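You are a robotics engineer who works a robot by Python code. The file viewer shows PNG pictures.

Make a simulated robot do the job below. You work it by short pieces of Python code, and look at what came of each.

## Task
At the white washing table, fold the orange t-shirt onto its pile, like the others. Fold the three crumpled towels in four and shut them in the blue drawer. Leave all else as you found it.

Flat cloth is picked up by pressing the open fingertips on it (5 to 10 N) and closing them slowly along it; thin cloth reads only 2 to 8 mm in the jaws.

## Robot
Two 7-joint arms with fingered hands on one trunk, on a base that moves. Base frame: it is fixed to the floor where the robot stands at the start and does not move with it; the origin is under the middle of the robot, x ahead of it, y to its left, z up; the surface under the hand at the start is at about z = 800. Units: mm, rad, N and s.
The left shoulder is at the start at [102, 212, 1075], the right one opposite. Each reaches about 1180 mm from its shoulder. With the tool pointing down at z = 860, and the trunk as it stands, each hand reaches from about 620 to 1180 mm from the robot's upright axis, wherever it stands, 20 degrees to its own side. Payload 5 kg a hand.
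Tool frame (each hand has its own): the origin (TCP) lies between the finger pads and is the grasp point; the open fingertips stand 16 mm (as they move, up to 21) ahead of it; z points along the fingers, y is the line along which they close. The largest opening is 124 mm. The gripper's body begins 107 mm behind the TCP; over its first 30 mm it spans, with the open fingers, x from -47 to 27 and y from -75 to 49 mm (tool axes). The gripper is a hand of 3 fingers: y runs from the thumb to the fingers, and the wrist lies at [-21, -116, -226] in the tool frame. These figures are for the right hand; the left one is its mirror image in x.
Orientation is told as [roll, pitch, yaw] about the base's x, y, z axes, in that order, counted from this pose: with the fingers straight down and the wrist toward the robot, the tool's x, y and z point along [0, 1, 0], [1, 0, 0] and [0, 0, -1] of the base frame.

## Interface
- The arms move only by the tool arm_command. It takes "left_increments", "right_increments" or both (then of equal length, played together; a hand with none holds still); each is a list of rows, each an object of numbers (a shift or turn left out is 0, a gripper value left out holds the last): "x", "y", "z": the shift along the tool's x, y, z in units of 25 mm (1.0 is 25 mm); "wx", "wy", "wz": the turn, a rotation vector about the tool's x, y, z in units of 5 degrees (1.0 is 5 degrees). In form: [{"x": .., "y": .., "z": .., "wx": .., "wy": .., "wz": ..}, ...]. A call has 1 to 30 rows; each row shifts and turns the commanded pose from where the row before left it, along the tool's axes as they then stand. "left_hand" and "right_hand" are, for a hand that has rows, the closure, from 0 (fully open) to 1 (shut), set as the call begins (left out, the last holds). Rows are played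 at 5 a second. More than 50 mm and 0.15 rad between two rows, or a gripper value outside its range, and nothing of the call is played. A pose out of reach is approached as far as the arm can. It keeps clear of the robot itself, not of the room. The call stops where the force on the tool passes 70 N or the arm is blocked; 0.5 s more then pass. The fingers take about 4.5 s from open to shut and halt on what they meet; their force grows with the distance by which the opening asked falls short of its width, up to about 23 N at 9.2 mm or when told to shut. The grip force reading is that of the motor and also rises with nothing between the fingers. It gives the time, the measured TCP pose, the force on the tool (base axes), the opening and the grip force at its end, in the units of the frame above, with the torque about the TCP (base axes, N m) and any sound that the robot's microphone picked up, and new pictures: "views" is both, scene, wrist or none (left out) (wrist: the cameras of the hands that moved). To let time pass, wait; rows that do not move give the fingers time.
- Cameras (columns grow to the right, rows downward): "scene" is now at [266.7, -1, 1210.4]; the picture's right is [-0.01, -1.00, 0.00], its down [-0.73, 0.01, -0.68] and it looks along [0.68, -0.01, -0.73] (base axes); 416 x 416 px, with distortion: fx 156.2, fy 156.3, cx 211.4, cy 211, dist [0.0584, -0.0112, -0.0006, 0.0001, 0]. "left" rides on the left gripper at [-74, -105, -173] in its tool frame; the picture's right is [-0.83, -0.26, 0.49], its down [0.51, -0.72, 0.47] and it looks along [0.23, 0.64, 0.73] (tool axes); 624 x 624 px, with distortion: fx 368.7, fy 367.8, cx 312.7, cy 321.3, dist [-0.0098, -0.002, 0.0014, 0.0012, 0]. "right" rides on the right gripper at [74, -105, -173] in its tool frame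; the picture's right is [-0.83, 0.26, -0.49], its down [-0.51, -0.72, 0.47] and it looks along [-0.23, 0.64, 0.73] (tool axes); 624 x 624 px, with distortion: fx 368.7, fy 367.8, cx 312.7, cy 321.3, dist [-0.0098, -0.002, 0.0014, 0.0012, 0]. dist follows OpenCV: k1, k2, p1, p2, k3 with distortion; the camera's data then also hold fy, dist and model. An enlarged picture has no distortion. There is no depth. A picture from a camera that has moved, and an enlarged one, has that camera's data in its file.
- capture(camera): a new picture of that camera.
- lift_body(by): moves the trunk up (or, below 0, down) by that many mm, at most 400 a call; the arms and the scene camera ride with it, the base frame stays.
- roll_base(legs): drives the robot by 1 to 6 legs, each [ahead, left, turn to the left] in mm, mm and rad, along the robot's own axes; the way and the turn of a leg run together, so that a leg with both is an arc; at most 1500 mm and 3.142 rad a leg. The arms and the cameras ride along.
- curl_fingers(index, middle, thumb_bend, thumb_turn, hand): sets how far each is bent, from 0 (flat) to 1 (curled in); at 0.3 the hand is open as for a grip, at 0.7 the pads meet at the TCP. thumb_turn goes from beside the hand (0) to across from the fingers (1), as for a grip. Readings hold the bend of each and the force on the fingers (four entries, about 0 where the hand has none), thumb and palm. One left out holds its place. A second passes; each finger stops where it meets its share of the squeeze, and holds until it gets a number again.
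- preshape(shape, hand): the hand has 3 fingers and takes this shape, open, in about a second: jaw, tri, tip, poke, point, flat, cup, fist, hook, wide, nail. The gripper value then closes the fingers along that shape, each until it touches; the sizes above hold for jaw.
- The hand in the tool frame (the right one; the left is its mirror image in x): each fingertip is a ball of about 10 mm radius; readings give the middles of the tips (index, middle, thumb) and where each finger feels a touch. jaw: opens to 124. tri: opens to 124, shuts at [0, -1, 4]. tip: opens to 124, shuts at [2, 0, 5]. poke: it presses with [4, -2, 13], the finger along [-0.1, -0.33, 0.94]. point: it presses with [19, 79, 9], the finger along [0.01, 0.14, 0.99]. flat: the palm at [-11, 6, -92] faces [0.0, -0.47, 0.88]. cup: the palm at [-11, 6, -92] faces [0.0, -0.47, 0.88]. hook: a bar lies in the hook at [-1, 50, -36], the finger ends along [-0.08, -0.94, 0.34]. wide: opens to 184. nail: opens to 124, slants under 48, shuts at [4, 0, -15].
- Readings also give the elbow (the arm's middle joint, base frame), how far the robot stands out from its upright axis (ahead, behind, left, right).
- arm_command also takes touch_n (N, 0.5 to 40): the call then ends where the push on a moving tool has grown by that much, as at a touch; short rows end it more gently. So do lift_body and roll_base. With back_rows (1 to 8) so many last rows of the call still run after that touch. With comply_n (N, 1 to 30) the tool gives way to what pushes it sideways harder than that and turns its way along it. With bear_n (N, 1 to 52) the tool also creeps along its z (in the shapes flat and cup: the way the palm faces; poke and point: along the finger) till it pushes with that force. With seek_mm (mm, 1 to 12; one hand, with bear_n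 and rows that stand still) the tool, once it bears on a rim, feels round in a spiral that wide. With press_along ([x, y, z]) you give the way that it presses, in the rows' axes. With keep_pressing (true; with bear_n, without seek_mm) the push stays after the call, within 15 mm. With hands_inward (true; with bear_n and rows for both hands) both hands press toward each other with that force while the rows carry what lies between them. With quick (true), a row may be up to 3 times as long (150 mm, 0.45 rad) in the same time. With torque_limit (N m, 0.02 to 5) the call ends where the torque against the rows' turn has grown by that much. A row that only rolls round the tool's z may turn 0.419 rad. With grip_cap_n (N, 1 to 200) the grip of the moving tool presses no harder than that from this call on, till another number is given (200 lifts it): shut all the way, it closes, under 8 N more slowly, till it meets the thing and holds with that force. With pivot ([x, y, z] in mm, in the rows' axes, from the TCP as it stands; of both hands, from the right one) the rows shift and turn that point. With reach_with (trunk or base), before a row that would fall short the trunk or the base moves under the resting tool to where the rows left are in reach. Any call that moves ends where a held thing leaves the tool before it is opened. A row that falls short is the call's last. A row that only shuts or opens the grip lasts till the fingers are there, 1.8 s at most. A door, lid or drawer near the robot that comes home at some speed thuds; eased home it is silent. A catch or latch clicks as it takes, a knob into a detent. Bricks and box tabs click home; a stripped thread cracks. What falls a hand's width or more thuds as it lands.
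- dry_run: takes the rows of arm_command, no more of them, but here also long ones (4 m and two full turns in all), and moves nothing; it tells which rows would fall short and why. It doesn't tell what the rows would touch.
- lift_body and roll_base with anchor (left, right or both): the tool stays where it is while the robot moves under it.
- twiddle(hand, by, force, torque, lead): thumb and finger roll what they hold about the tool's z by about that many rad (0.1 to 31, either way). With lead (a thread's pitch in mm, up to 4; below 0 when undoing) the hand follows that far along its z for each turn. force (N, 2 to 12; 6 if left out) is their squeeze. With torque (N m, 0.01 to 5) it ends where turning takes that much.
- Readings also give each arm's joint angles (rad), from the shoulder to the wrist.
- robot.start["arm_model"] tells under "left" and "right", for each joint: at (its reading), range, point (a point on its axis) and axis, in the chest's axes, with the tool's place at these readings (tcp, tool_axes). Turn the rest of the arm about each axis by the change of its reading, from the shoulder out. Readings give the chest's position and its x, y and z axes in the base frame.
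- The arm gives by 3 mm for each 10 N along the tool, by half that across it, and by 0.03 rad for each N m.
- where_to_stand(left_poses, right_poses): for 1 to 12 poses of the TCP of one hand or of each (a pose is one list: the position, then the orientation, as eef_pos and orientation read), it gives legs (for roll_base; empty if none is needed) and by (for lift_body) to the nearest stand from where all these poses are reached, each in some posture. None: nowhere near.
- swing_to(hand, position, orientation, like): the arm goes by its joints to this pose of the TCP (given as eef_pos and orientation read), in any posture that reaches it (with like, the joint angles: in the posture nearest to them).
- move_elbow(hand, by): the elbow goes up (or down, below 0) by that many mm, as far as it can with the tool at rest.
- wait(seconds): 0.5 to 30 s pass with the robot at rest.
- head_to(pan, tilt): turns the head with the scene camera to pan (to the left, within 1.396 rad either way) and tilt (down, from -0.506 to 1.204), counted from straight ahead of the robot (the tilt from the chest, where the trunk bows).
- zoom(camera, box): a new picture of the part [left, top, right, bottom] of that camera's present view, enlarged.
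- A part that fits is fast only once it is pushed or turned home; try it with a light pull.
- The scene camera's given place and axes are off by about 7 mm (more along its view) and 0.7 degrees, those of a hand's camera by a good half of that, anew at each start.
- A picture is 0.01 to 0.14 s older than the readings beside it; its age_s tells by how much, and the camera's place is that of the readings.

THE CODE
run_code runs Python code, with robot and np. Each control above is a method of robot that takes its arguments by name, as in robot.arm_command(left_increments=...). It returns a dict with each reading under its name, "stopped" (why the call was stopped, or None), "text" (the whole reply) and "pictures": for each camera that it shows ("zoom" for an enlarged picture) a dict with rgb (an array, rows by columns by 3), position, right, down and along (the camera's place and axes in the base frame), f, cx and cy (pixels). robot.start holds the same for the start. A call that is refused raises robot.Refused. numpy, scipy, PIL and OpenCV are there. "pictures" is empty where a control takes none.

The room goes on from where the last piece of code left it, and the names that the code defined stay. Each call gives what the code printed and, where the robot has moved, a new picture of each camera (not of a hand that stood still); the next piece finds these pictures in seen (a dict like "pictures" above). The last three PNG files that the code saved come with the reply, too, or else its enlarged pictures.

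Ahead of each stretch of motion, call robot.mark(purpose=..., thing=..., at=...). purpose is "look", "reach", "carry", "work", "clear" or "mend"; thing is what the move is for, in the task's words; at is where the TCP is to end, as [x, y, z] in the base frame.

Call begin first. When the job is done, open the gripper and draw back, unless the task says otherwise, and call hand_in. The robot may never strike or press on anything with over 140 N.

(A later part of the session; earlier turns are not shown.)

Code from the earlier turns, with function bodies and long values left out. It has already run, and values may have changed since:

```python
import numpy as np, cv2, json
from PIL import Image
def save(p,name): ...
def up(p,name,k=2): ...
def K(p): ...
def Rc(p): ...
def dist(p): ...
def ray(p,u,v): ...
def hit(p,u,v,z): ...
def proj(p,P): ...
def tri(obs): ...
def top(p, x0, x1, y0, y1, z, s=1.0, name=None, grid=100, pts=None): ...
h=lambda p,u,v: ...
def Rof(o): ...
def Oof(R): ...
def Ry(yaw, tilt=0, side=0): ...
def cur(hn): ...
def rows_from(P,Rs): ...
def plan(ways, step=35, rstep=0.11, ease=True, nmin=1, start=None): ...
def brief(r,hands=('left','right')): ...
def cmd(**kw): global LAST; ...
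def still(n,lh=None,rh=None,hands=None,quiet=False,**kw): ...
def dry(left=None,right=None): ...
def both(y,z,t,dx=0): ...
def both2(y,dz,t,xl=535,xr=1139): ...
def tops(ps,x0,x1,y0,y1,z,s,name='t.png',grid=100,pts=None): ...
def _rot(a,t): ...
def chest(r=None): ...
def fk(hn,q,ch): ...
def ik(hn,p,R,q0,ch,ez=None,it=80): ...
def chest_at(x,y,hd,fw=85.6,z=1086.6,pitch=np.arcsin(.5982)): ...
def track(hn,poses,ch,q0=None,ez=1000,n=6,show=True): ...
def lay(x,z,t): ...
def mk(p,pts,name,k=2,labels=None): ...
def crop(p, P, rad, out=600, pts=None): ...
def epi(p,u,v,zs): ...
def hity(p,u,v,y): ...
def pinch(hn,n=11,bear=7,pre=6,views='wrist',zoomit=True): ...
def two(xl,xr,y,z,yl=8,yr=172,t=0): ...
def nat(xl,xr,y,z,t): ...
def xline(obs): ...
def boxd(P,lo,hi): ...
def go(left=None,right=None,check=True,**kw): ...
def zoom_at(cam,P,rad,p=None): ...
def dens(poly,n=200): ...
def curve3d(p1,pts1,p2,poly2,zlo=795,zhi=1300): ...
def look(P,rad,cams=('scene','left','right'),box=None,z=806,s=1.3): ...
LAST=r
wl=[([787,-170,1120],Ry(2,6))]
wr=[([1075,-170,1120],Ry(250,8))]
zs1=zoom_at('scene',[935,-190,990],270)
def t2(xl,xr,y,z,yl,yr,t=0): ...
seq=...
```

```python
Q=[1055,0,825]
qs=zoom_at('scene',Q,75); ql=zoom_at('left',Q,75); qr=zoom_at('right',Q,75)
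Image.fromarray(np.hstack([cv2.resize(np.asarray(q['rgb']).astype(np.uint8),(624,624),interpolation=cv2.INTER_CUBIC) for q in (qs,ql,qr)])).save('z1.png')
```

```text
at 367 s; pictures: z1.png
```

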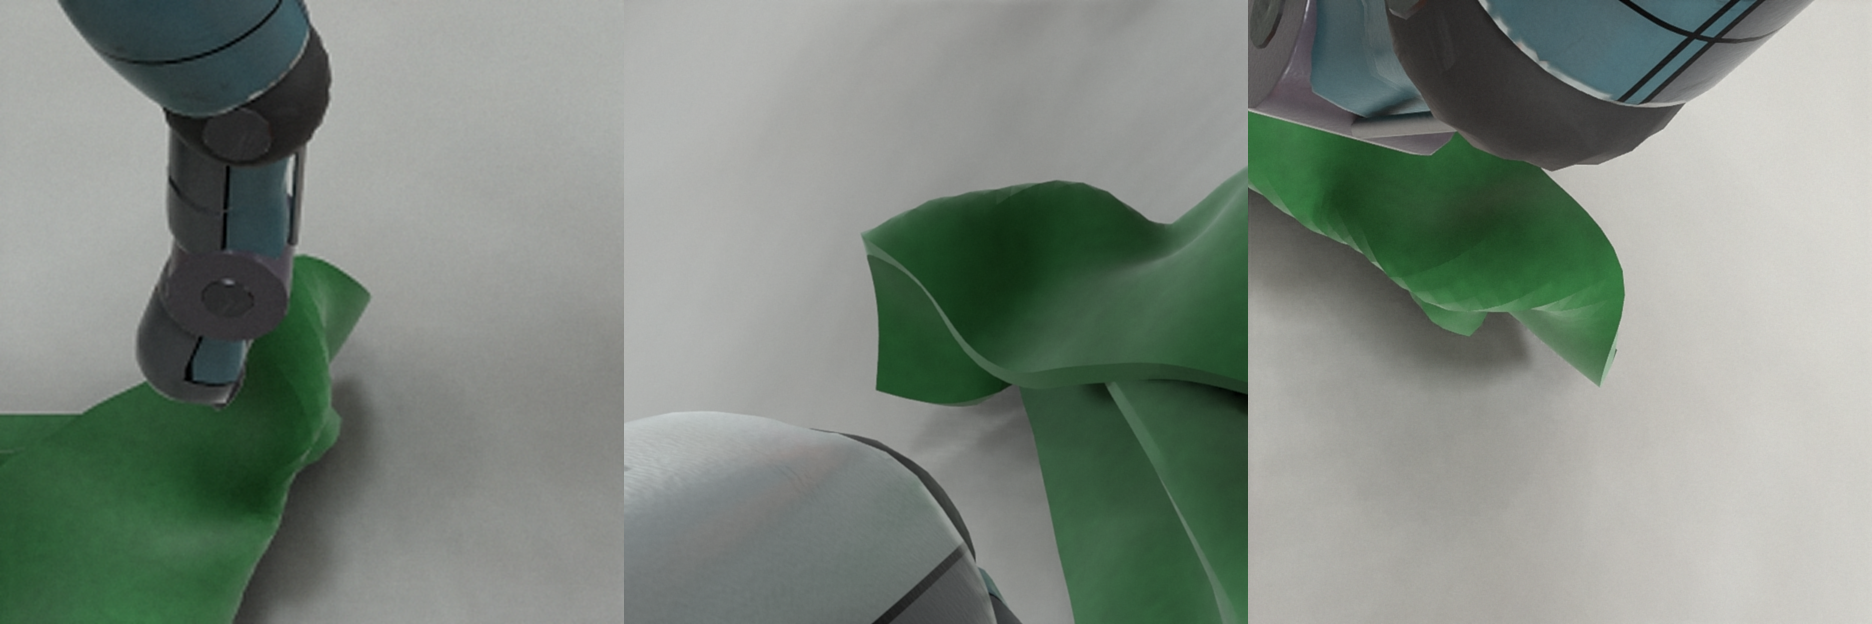

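```python
robot.mark(purpose='work',thing='green towel',at=[972,-116,818])
r=go(right=[([962,-115,870],Ry(175)),([956,-115,830],Ry(177))],step=16,rh=0.73,quiet=True)
r=still(8,hands=['right'],bear_n=4)
rows=[dict(y=-2.8/25)]*7+[dict(x=0.)]*2
r=cmd(right_increments=rows,right_hand=1,bear_n=4); brief(r)
p,R=cur('right')
r=go(right=[(p+[3,-1,15],R),(p+[15,-8,50],R)],step=14,views='both')
a=zoom_at('left',[970,-120,835],110); up(a,'z1.png',1)
a=zoom_at('scene',[970,-120,835],130); up(a,'z2.png')
```

```text
t=371.3 stopped=None
 right pos [956.3, -115.2, 819.6] ori [0.005, 0.002, 3.082] F [-0.4, -0.5, 3.0] w 32.8 grip 0.1 ff [0.0, 0.1, 0.0, 0.1, 0.0, 0.0]
    q [1.91, 0.43, -1.63, 1.48, 1.76, -0.86, -0.6] elbow [1438.0, -340.1, 1116.9]
 right joints allow a turn about the tool's z of: [3.316, -2.443]
t=373.7 stopped=None
 left pos [767.2, -11.1, 831.2] ori [-0.002, 0.007, -0.061] F [0.6, 0.1, -0.1] w 0.0 grip 23.1 ff [0.0, 0.0, 0.0, 0.1, 0.0, 0.0]
    q [1.73, 0.7, -1.18, 1.03, 1.88, -1.43, -1.4] elbow [565.1, -416.1, 1075.2]
 right pos [975.8, -116.7, 819.1] ori [0.005, 0.002, 3.084] F [-0.9, -0.8, 3.0] w 0.0 grip 23.1 ff [0.0, 0.0, 0.0, 0.0, 0.1, 0.0]
    q [1.9, 0.47, -1.62, 1.51, 1.77, -0.87, -0.61] elbow [1454.1, -347.0, 1114.8]
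 right joints allow a turn about the tool's z of: [3.316, -2.443]
t=375.5 stopped=None
 right pos [990.8, -124.4, 868.4] ori [0.002, 0.004, 3.091] F [-0.2, -0.5, -0.4] w 0.0 grip 22.8 ff [0.0, 0.0, 0.1, 0.1, 0.1, 0.0]
    q [1.96, 0.52, -1.6, 1.57, 1.79, -0.91, -0.58] elbow [1474.1, -351.9, 1141.0]
 right joints allow a turn about the tool's z of: [3.316, -2.618]
at 377 s; pictures: scene, right, z1.png, z2.png
```

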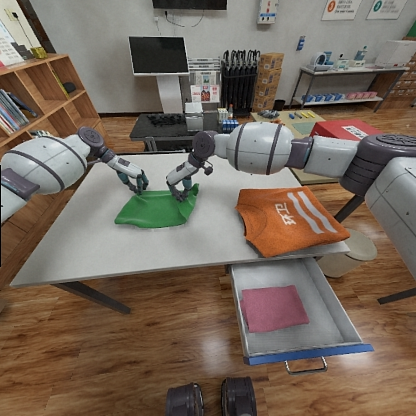

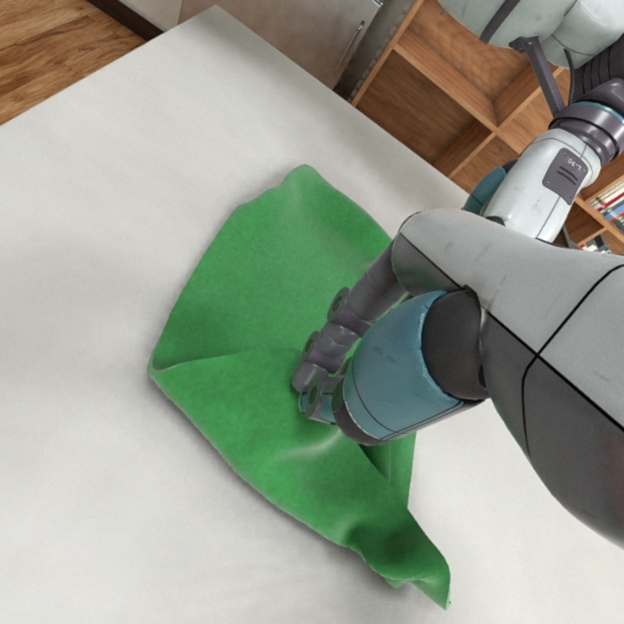

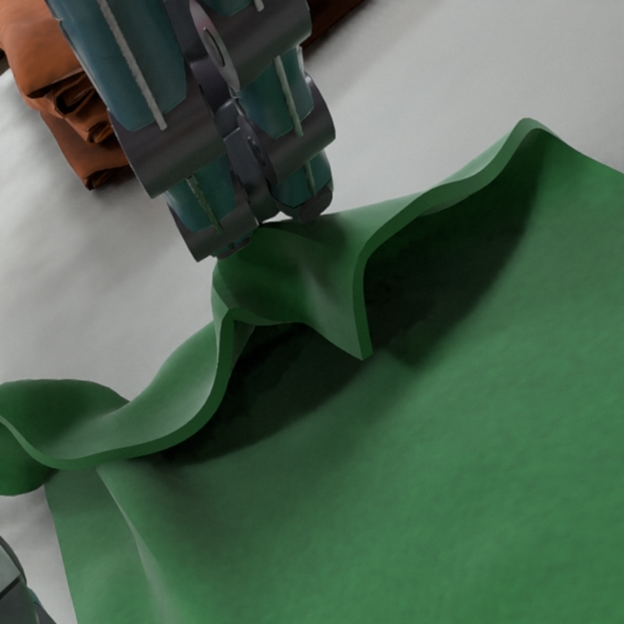

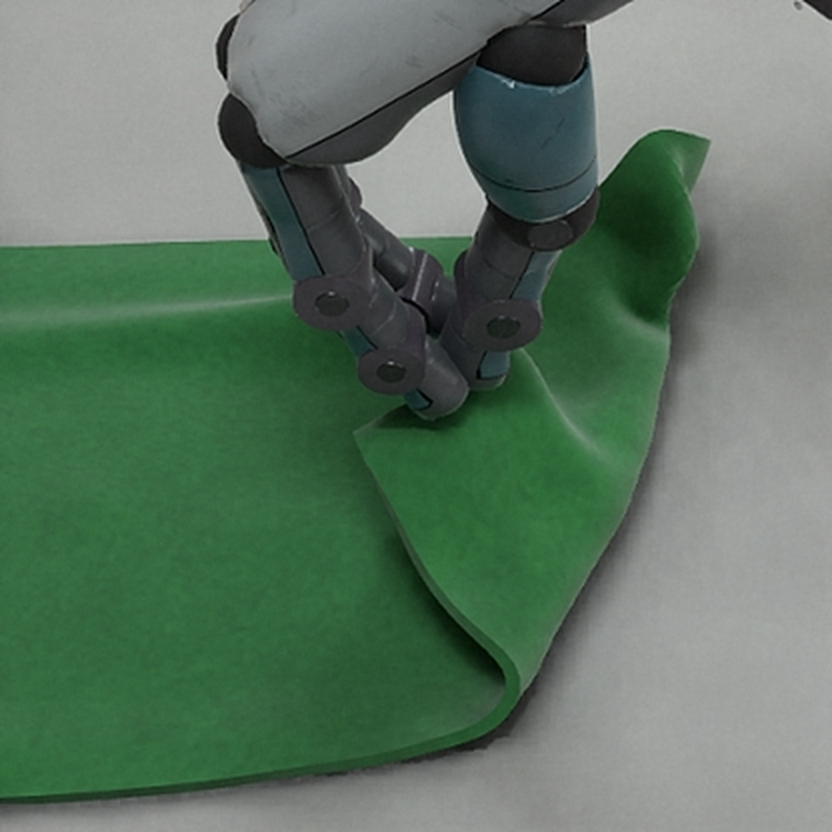

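```python
for c in ['scene','left','right']:
    r=robot.capture(camera=c)
    globals()['P_'+c]=r['pictures'][c]
print(r['text'][:2500])
up(P_right,'a.png',2); up(P_left,'b.png',2)
```

```text
taken
<lambda> (p, u, v)
at 377 s; pictures: a.png, b.png
```

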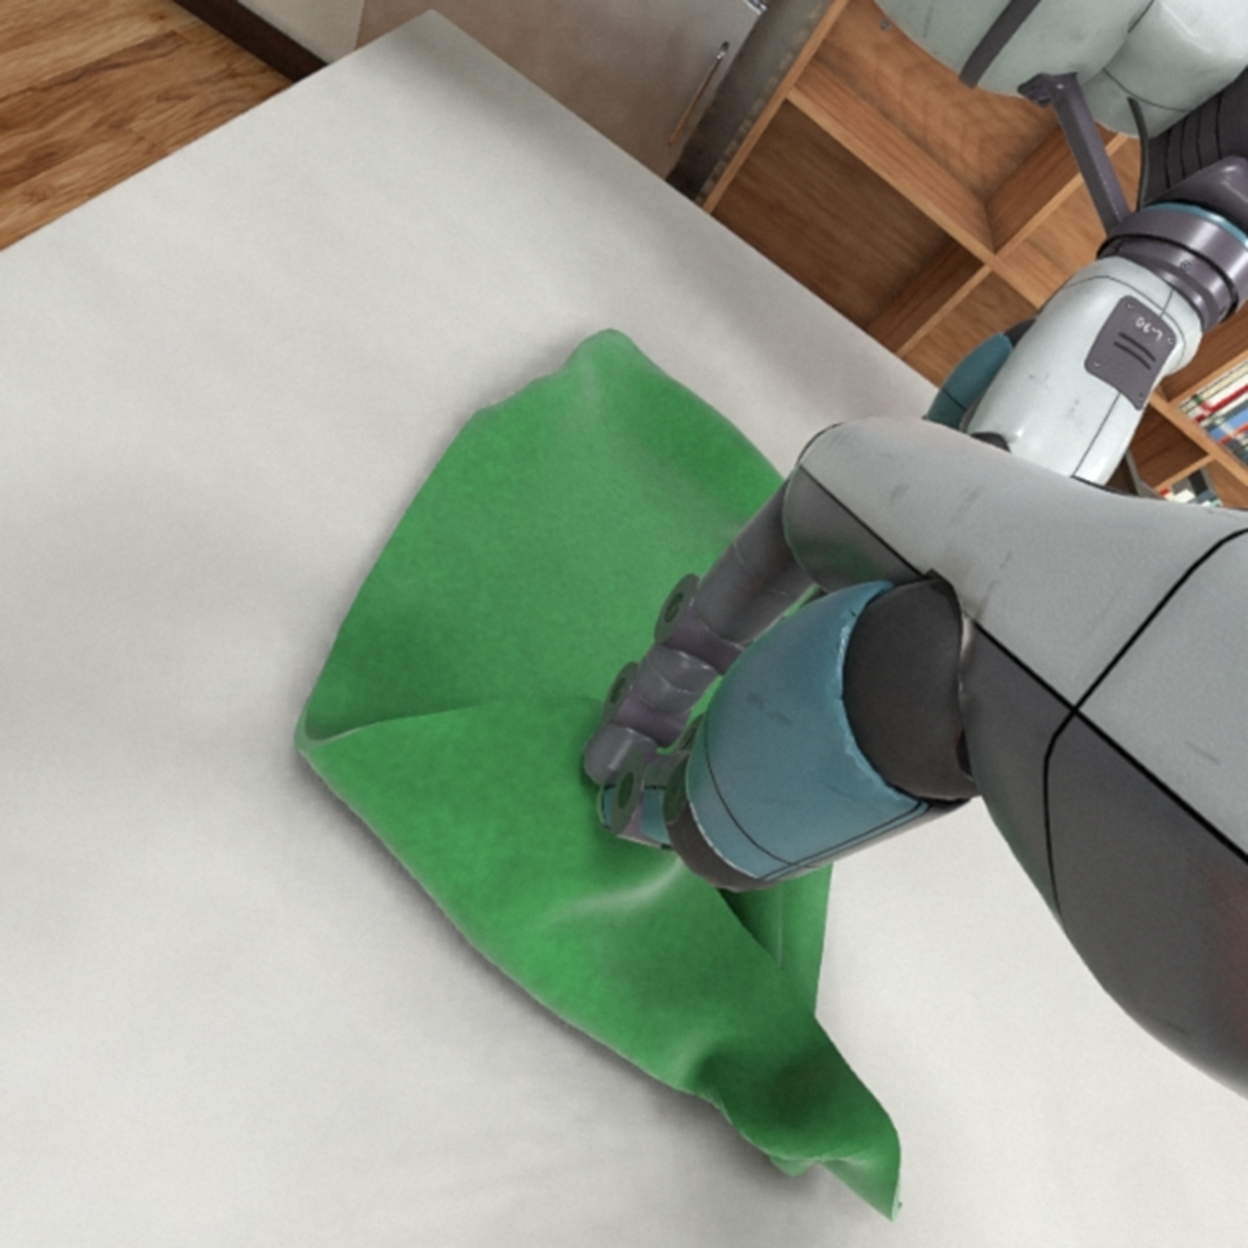

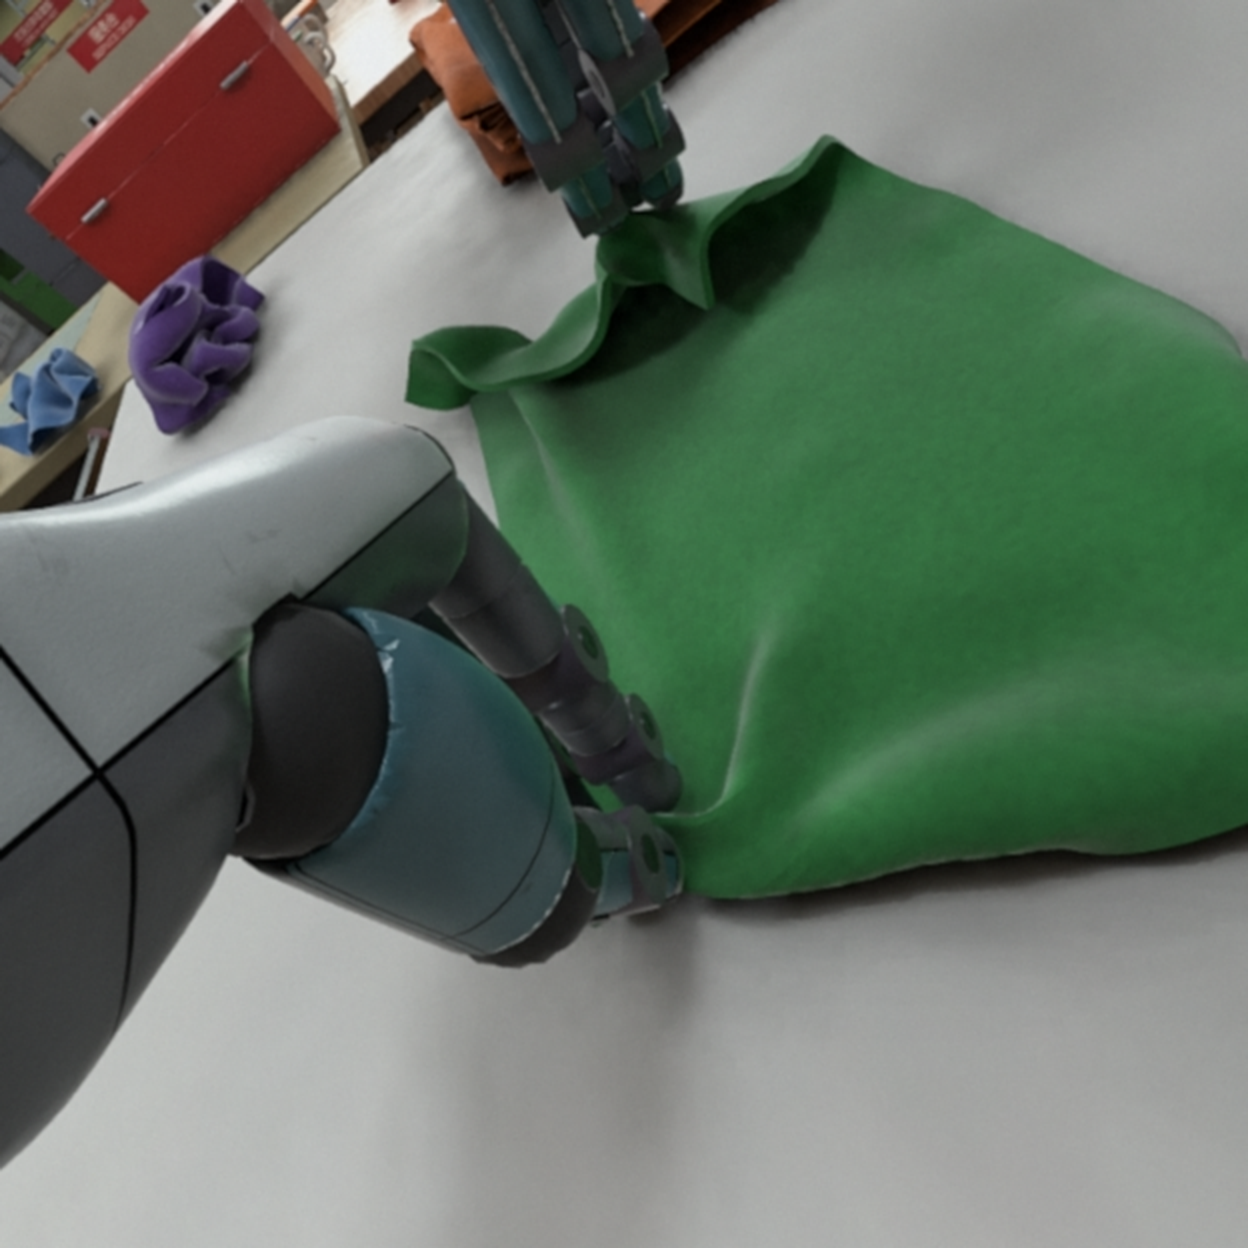

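```python
z=robot.zoom(camera='left',box=[250,40,430,220])['pictures']
zl=list(z.values())[0]; up(zl,'a.png',1)
z=robot.zoom(camera='right',box=[250,320,410,480])['pictures']
zr=list(z.values())[0]; up(zr,'b.png',1)
print(LAST['text'][:3000])
```

```text
time: 375.5
left_eef_pos: [767.0, -10.9, 831.3]
left_orientation: [0.0, 0.007, -0.063]
left_force: [-0.5, 0.4, 0.0]
left_wrist_torque: [-0.09, -0.12, -0.02]
left_gripper_width: 0.0
left_grasp_force: 23.1
left_shape: jaw
left_bend: [0.68, 0.71, 0.7, 1.0]
left_finger forces: [0.1, 0.1, 0.0, 0.1, 0.1, 0.0]
left_fingertips: [[-8.8, 7.0, 6.8], [17.0, 5.5, 5.8], [0.1, -12.9, 4.6]]
left_joint angles: [1.726, 0.696, -1.176, 1.031, 1.883, -1.429, -1.403]
left_elbow: [565.0, -416.0, 1076.0]
right_eef_pos: [990.8, -124.4, 868.4]
right_orientation: [0.002, 0.004, 3.091]
right_force: [-0.2, -0.5, -0.4]
right_wrist_torque: [0.07, 0.01, -0.02]
right_gripper_width: 0.0
right_grasp_force: 22.8
right_shape: jaw
right_bend: [0.7, 0.72, 0.7, 1.0]
right_finger forces: [0.0, 0.0, 0.1, 0.1, 0.1, 0.0]
right_fingertips: [[9.1, 7.6, 5.1], [-15.0, -0.9, 3.6], [-0.4, -2.8, 2.4]]
right_joint angles: [1.955, 0.517, -1.6, 1.574, 1.791, -0.911, -0.585]
right_elbow: [1474.1, -351.9, 1141.0]
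right joints allow a turn about the tool's z of: [3.316, -2.618]
trunk travel left (down, up): [-397.0, 167.0]
robot x, y, heading: [1058.8, -861.4, 1.576]
stands out: [930.0, 270.0, 580.0, 500.0]
chest position: [1058.7, -799.6, 1212.0]
chest axes: [[-0.0021, 0.8669, -0.4985], [-1.0, -0.0024, 0.0001], [-0.0012, 0.4985, 0.8669]]
head pan, tilt: [-0.098, 0.852]
at 377 s; pictures: a.png, b.png
```

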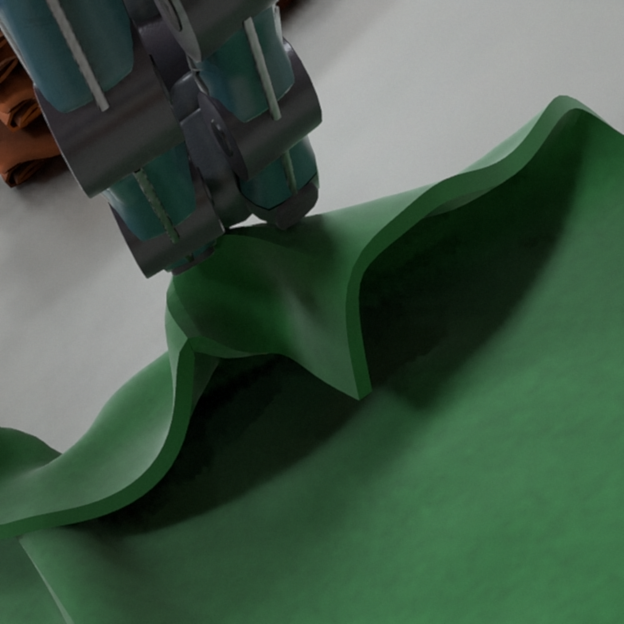

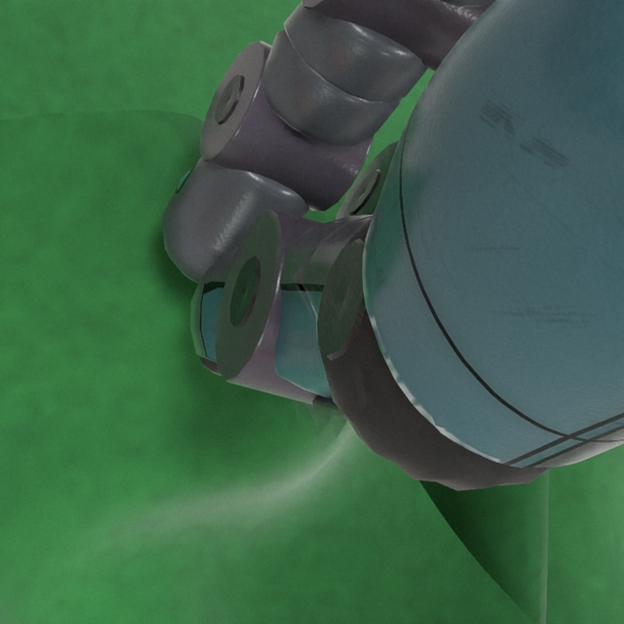

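```python
robot.mark(purpose='work',thing='green towel',at=[1085,-160,862])
r=go(right=[((1030,-140,880),Ry(177)),((1085,-160,862),Ry(177))],step=18,views='both')
ps=look((900,-110,810),290,box=(600,1200,-330,110))
```

```text
t=378.7 stopped=None
 right pos [1085.5, -160.8, 861.8] ori [0.003, 0.002, 3.091] F [-0.2, -0.8, -0.3] w 0.0 grip 22.9 ff [0.1, 0.1, 0.0, 0.0, 0.0, 0.0]
    q [1.94, 0.72, -1.6, 1.73, 1.8, -0.91, -0.64] elbow [1557.9, -402.3, 1141.2]
 right joints allow a turn about the tool's z of: [3.142, -2.618]
at 379 s; pictures: scene, right, z1.png, t.png
```

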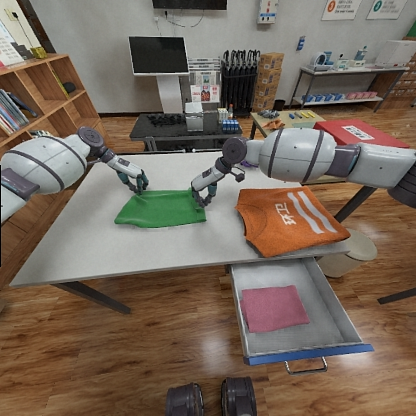

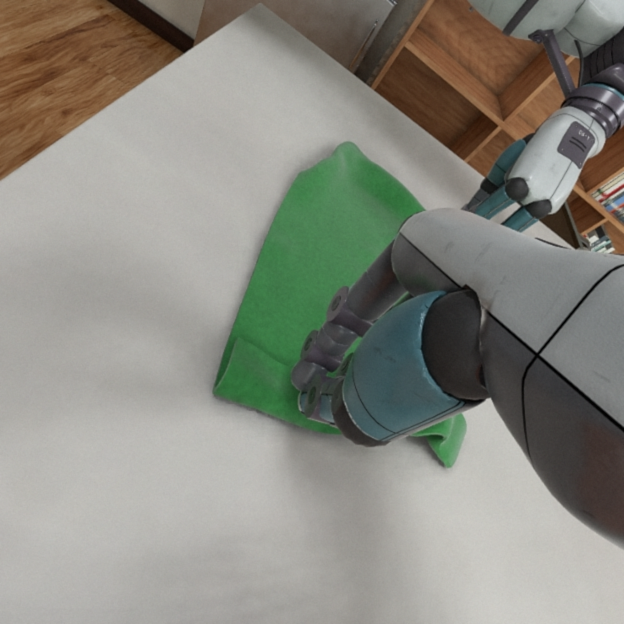

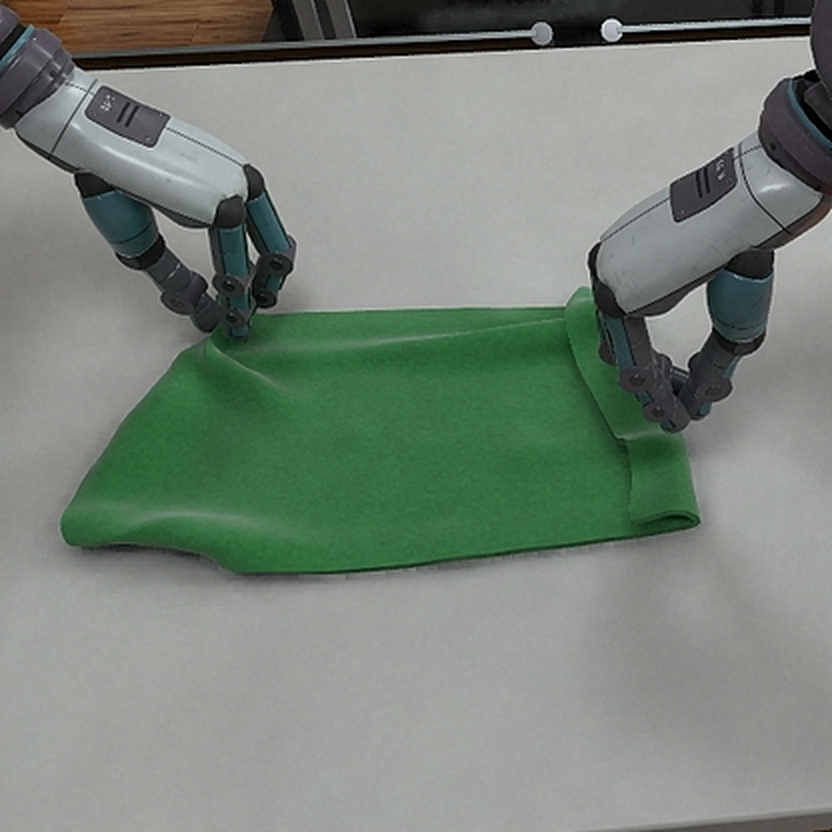

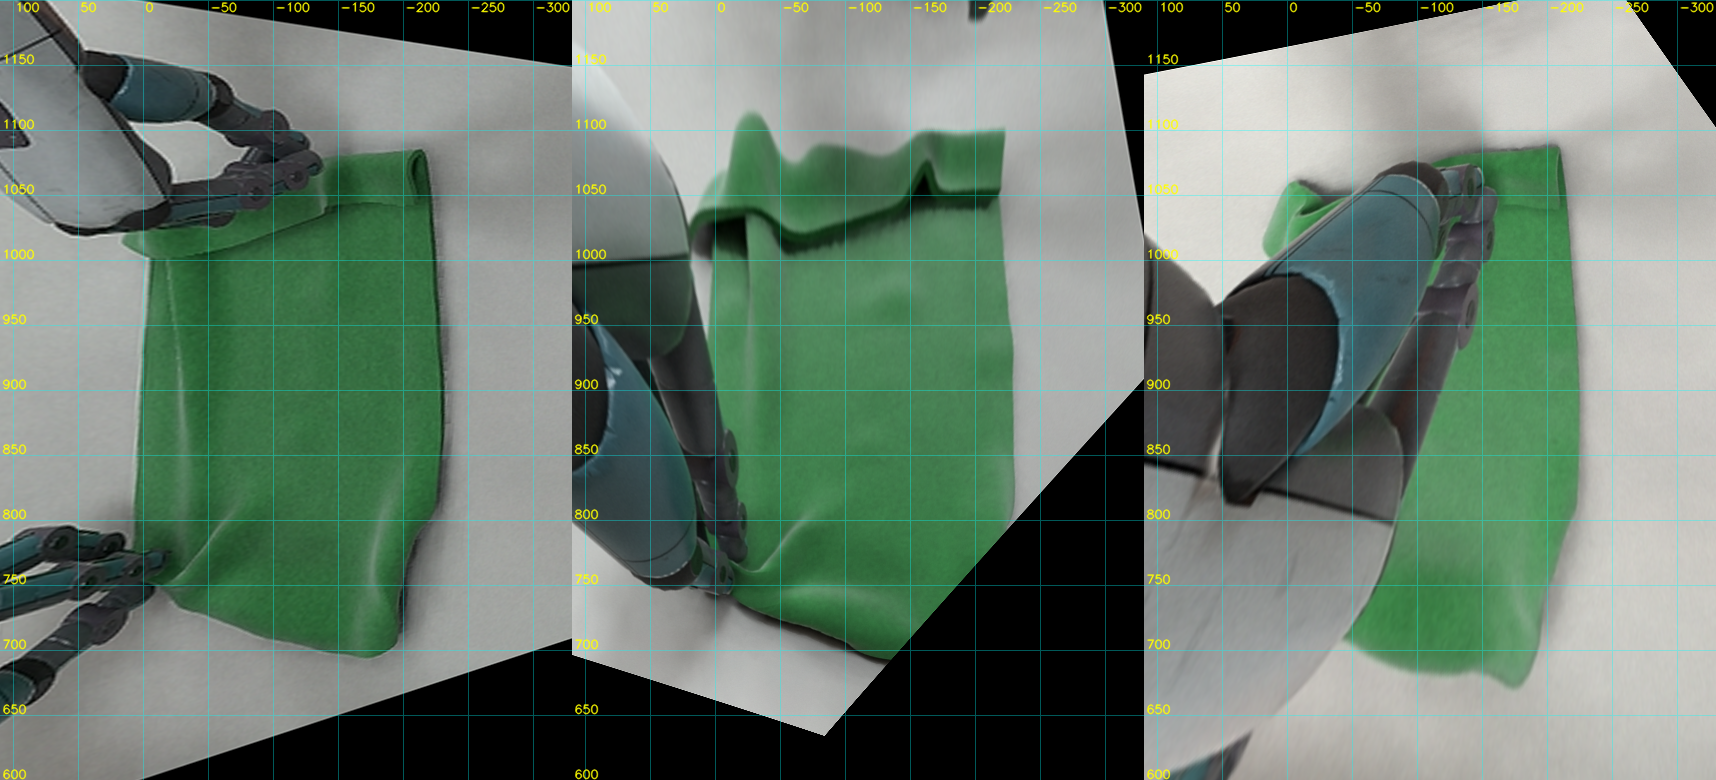

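```python
zl=zoom_at('left',(1070,-130,830),130); up(zl,'a.png',1)
zr=zoom_at('right',(1085,-160,840),90); up(zr,'b.png',1)
zs=zoom_at('scene',(1070,-130,830),130); up(zs,'c.png',2)
```

```text
at 379 s; pictures: a.png, b.png, c.png
```

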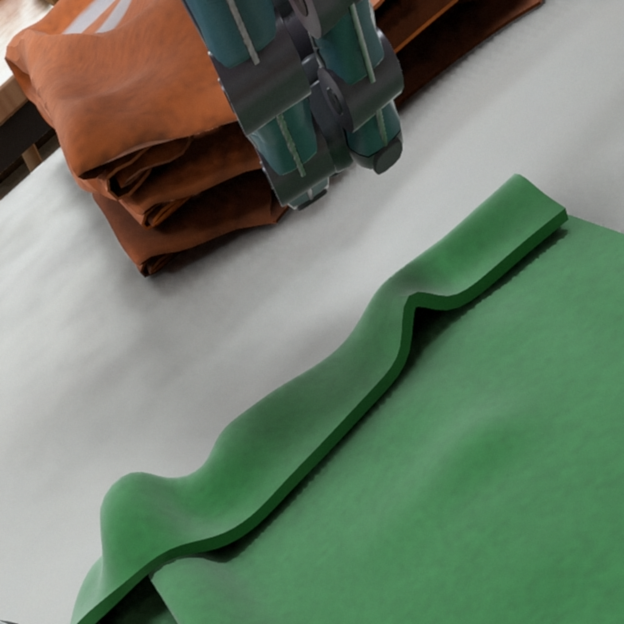

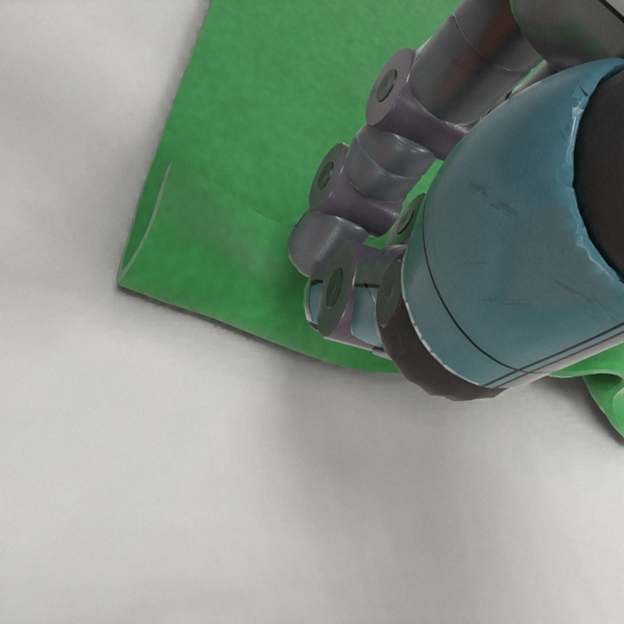

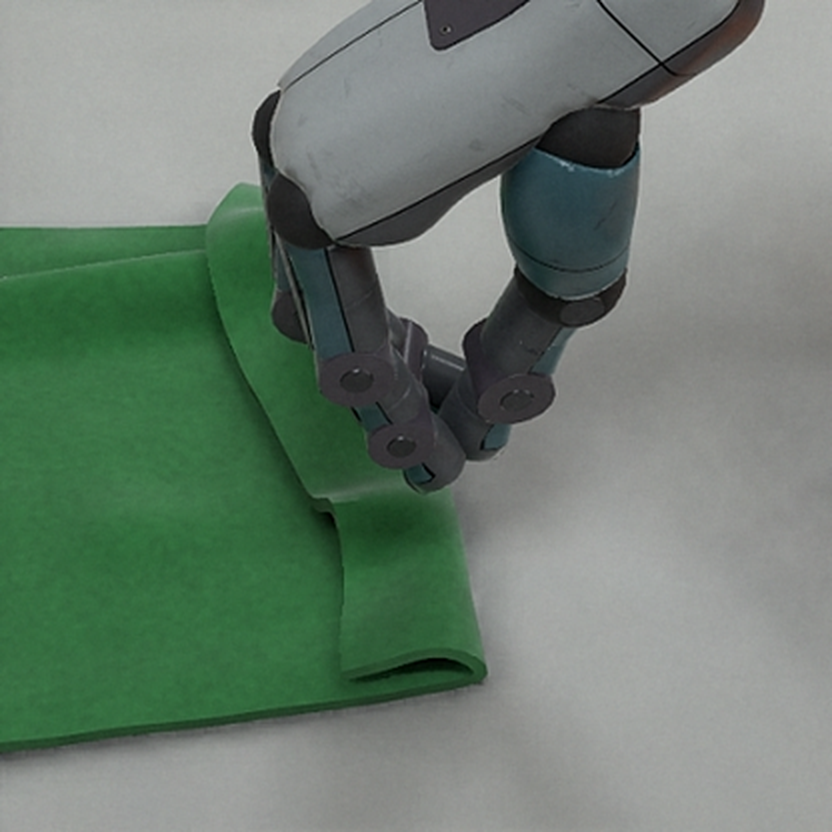

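```python
zs=zoom_at('scene',(740,-100,810),150); up(zs,'a.png',2)
zr=zoom_at('right',(730,-130,810),150); up(zr,'b.png',1)
pl=robot.capture(camera='left')['pictures']['left']; up(pl,'c.png',2)
```

```text
at 379 s; pictures: a.png, b.png, c.png
```

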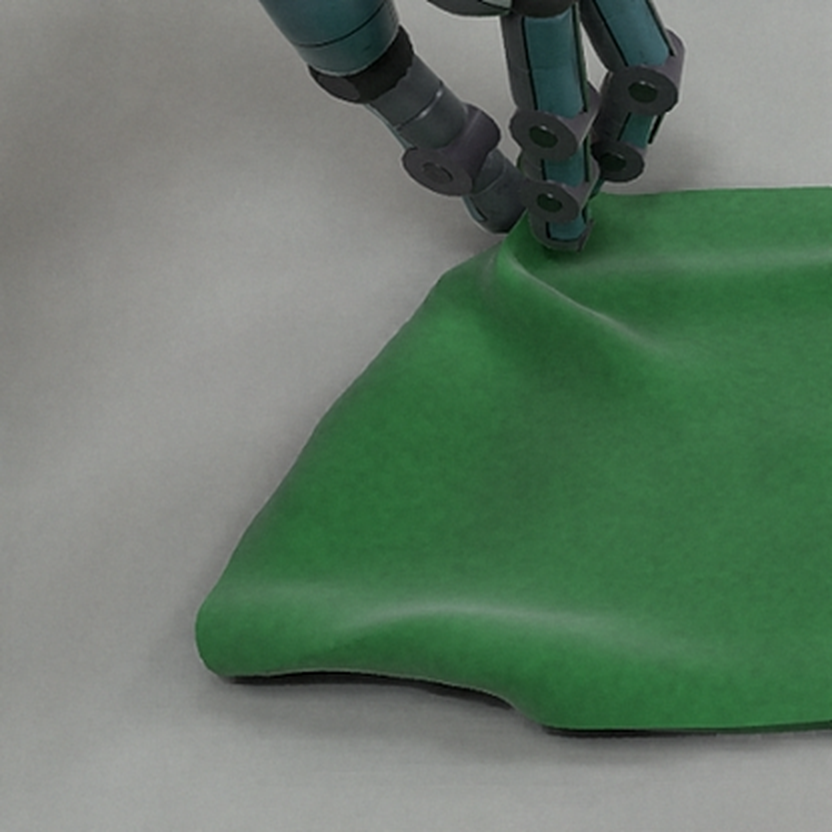

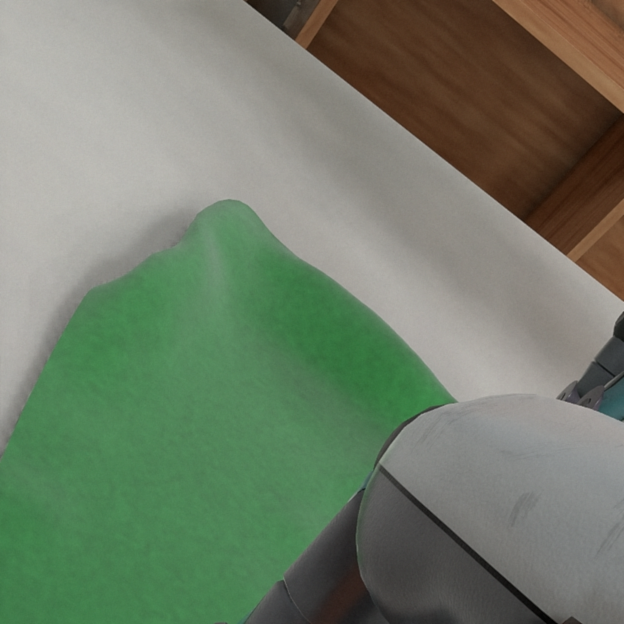

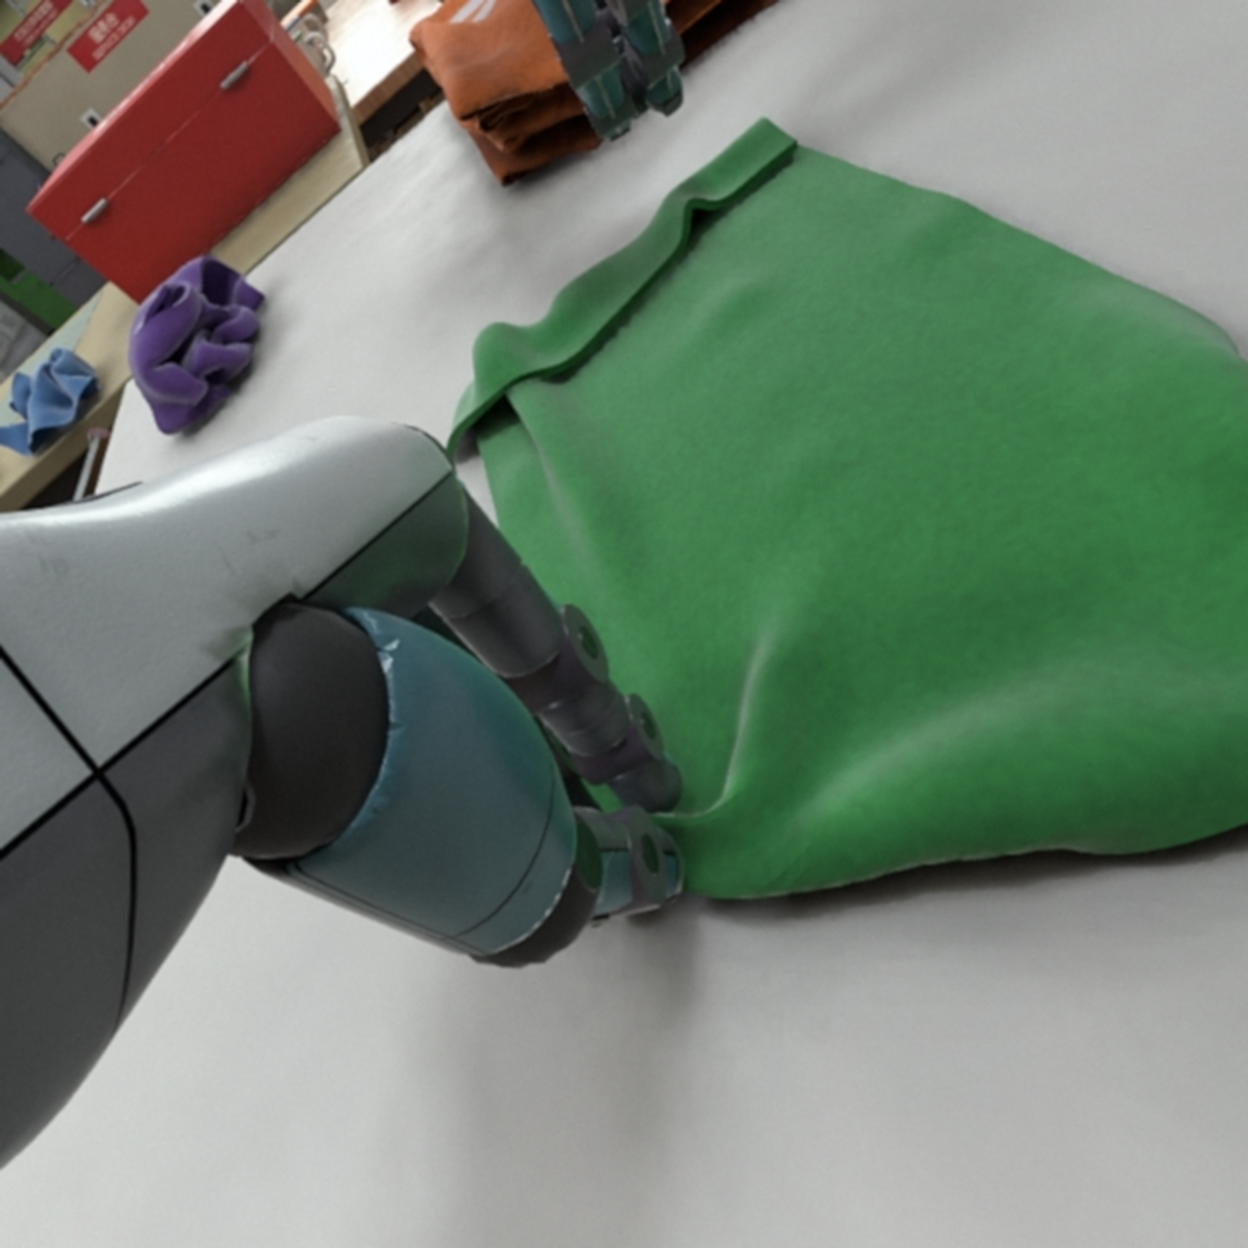

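```python
robot.mark(purpose='reach',thing='green towel',at=[968,-112,822])
r=go(right=[((1025,-132,874),Ry(135)),((968,-112,850),Ry(90)),((968,-112,834),Ry(90))],rh=0.3,step=20,rstep=0.12)
print(r['right_fingertips'])
r=go(right=[((968,-112,810),Ry(90))],step=3,touch_n=1.5,views='both')
print(r['right_fingertips'])
zs=zoom_at('scene',(1020,-110,820),150); up(zs,'a.png',2)
zl=zoom_at('left',(1010,-110,820),150); up(zl,'b.png',1)
```

```text
t=383.0 stopped=None
 right pos [968.3, -111.0, 833.9] ori [0.003, 0.002, 1.567] F [-0.2, -0.4, 0.0] w 84.4 grip 0.2 ff [0.0, 0.1, 0.1, 0.1, 0.0, 0.0]
    q [1.91, 0.39, -1.66, 1.77, 0.73, -1.38, 1.52] elbow [1416.1, -333.0, 1117.9]
 right joints allow a turn about the tool's z of: [1.745, -4.014]
[[9.2, 53.5, 4.5], [-14.3, 53.3, 5.4], [0.2, -53.9, 3.8]]
t=385.4 stopped=stopped in row 9 (right hand): the force on the tool changed by as much as was asked; the commanded pose now lies on the row's line, as far along as the tool got
 right pos [968.0, -111.4, 815.8] ori [0.001, 0.0, 1.569] F [-0.1, -0.5, 0.7] w 84.4 grip 0.1 ff [0.0, 0.1, 0.0, 0.0, 0.0, 0.0]
    q [1.9, 0.38, -1.68, 1.76, 0.71, -1.36, 1.52] elbow [1414.0, -333.1, 1109.0]
 right joints allow a turn about the tool's z of: [1.745, -4.014] | stopped in row 9 (right hand): the force on the tool changed by as much as was asked; the commanded pose now lies on the row's line, as far along as the tool got
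[[9.2, 53.5, 4.5], [-14.3, 53.3, 5.4], [0.2, -53.9, 3.8]]
at 385 s; pictures: scene, right, a.png, b.png
```

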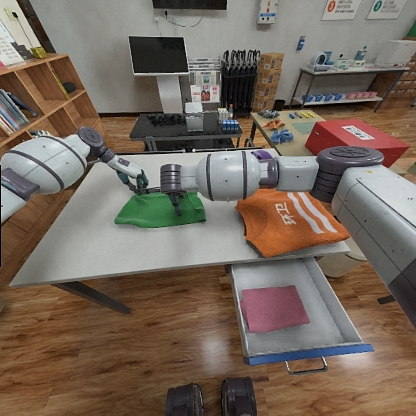

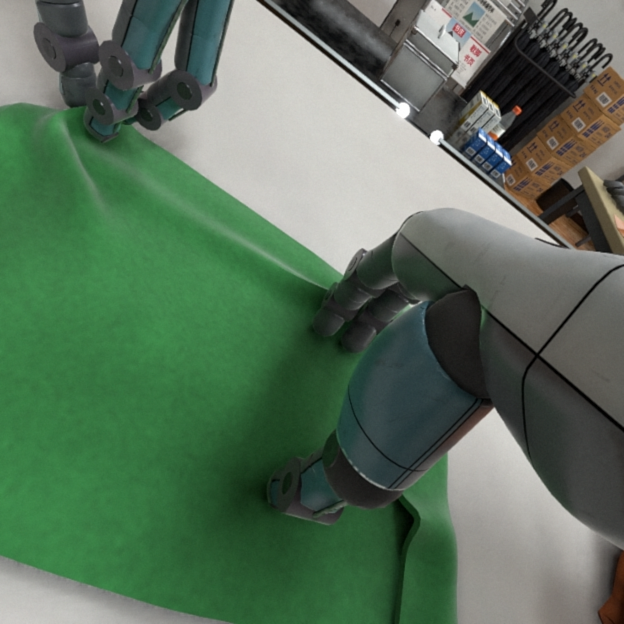

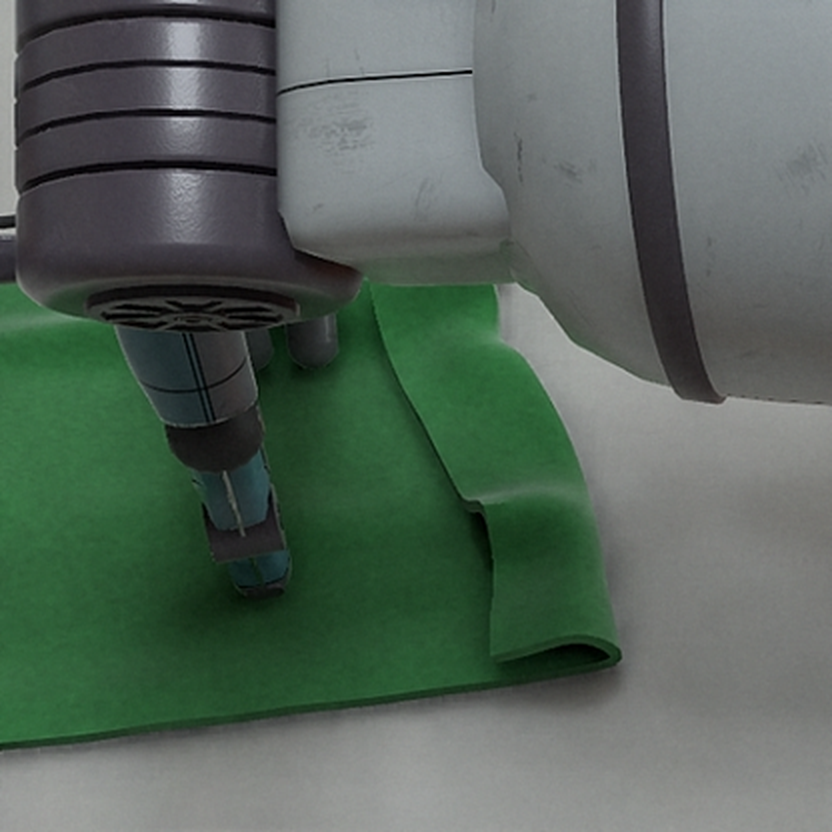

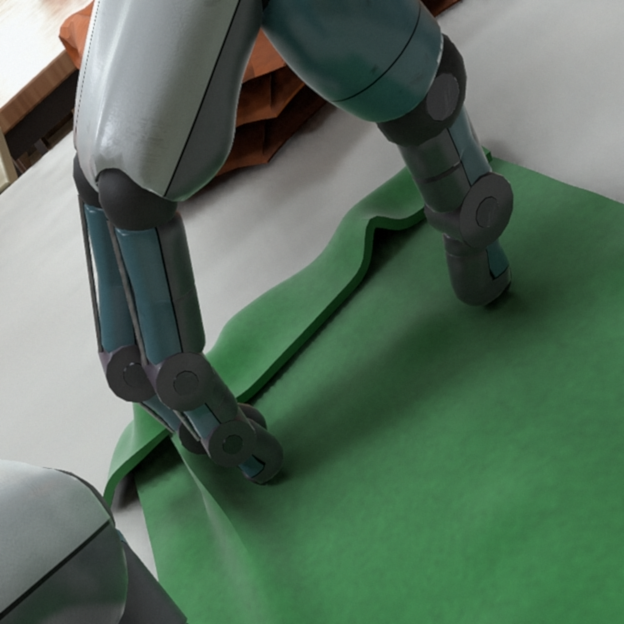

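```python
robot.mark(purpose='work',thing='green towel',at=[1135,-108,820])
r=go(right=[((985,-108,817.5),Ry(90)),((1100,-108,817.5),Ry(90)),((1135,-108,820),Ry(90))],step=12,views='both')
zs=zoom_at('scene',(930,-110,810),290); up(zs,'a.png',2)
zl=zoom_at('left',(1080,-110,820),170); up(zl,'b.png',1)
```

```text
t=388.9 stopped=None
 right pos [1134.6, -108.7, 819.0] ori [0.003, 0.0, 1.569] F [-0.2, -0.7, -0.3] w 84.0 grip 0.0 ff [0.0, 0.1, 0.0, 0.0, 0.1, 0.0]
    q [1.9, 0.71, -1.68, 1.91, 0.71, -1.23, 1.4] elbow [1553.8, -401.9, 1126.2]
 right joints allow a turn about the tool's z of: [1.92, -4.014]
at 389 s; pictures: scene, right, a.png, b.png
```

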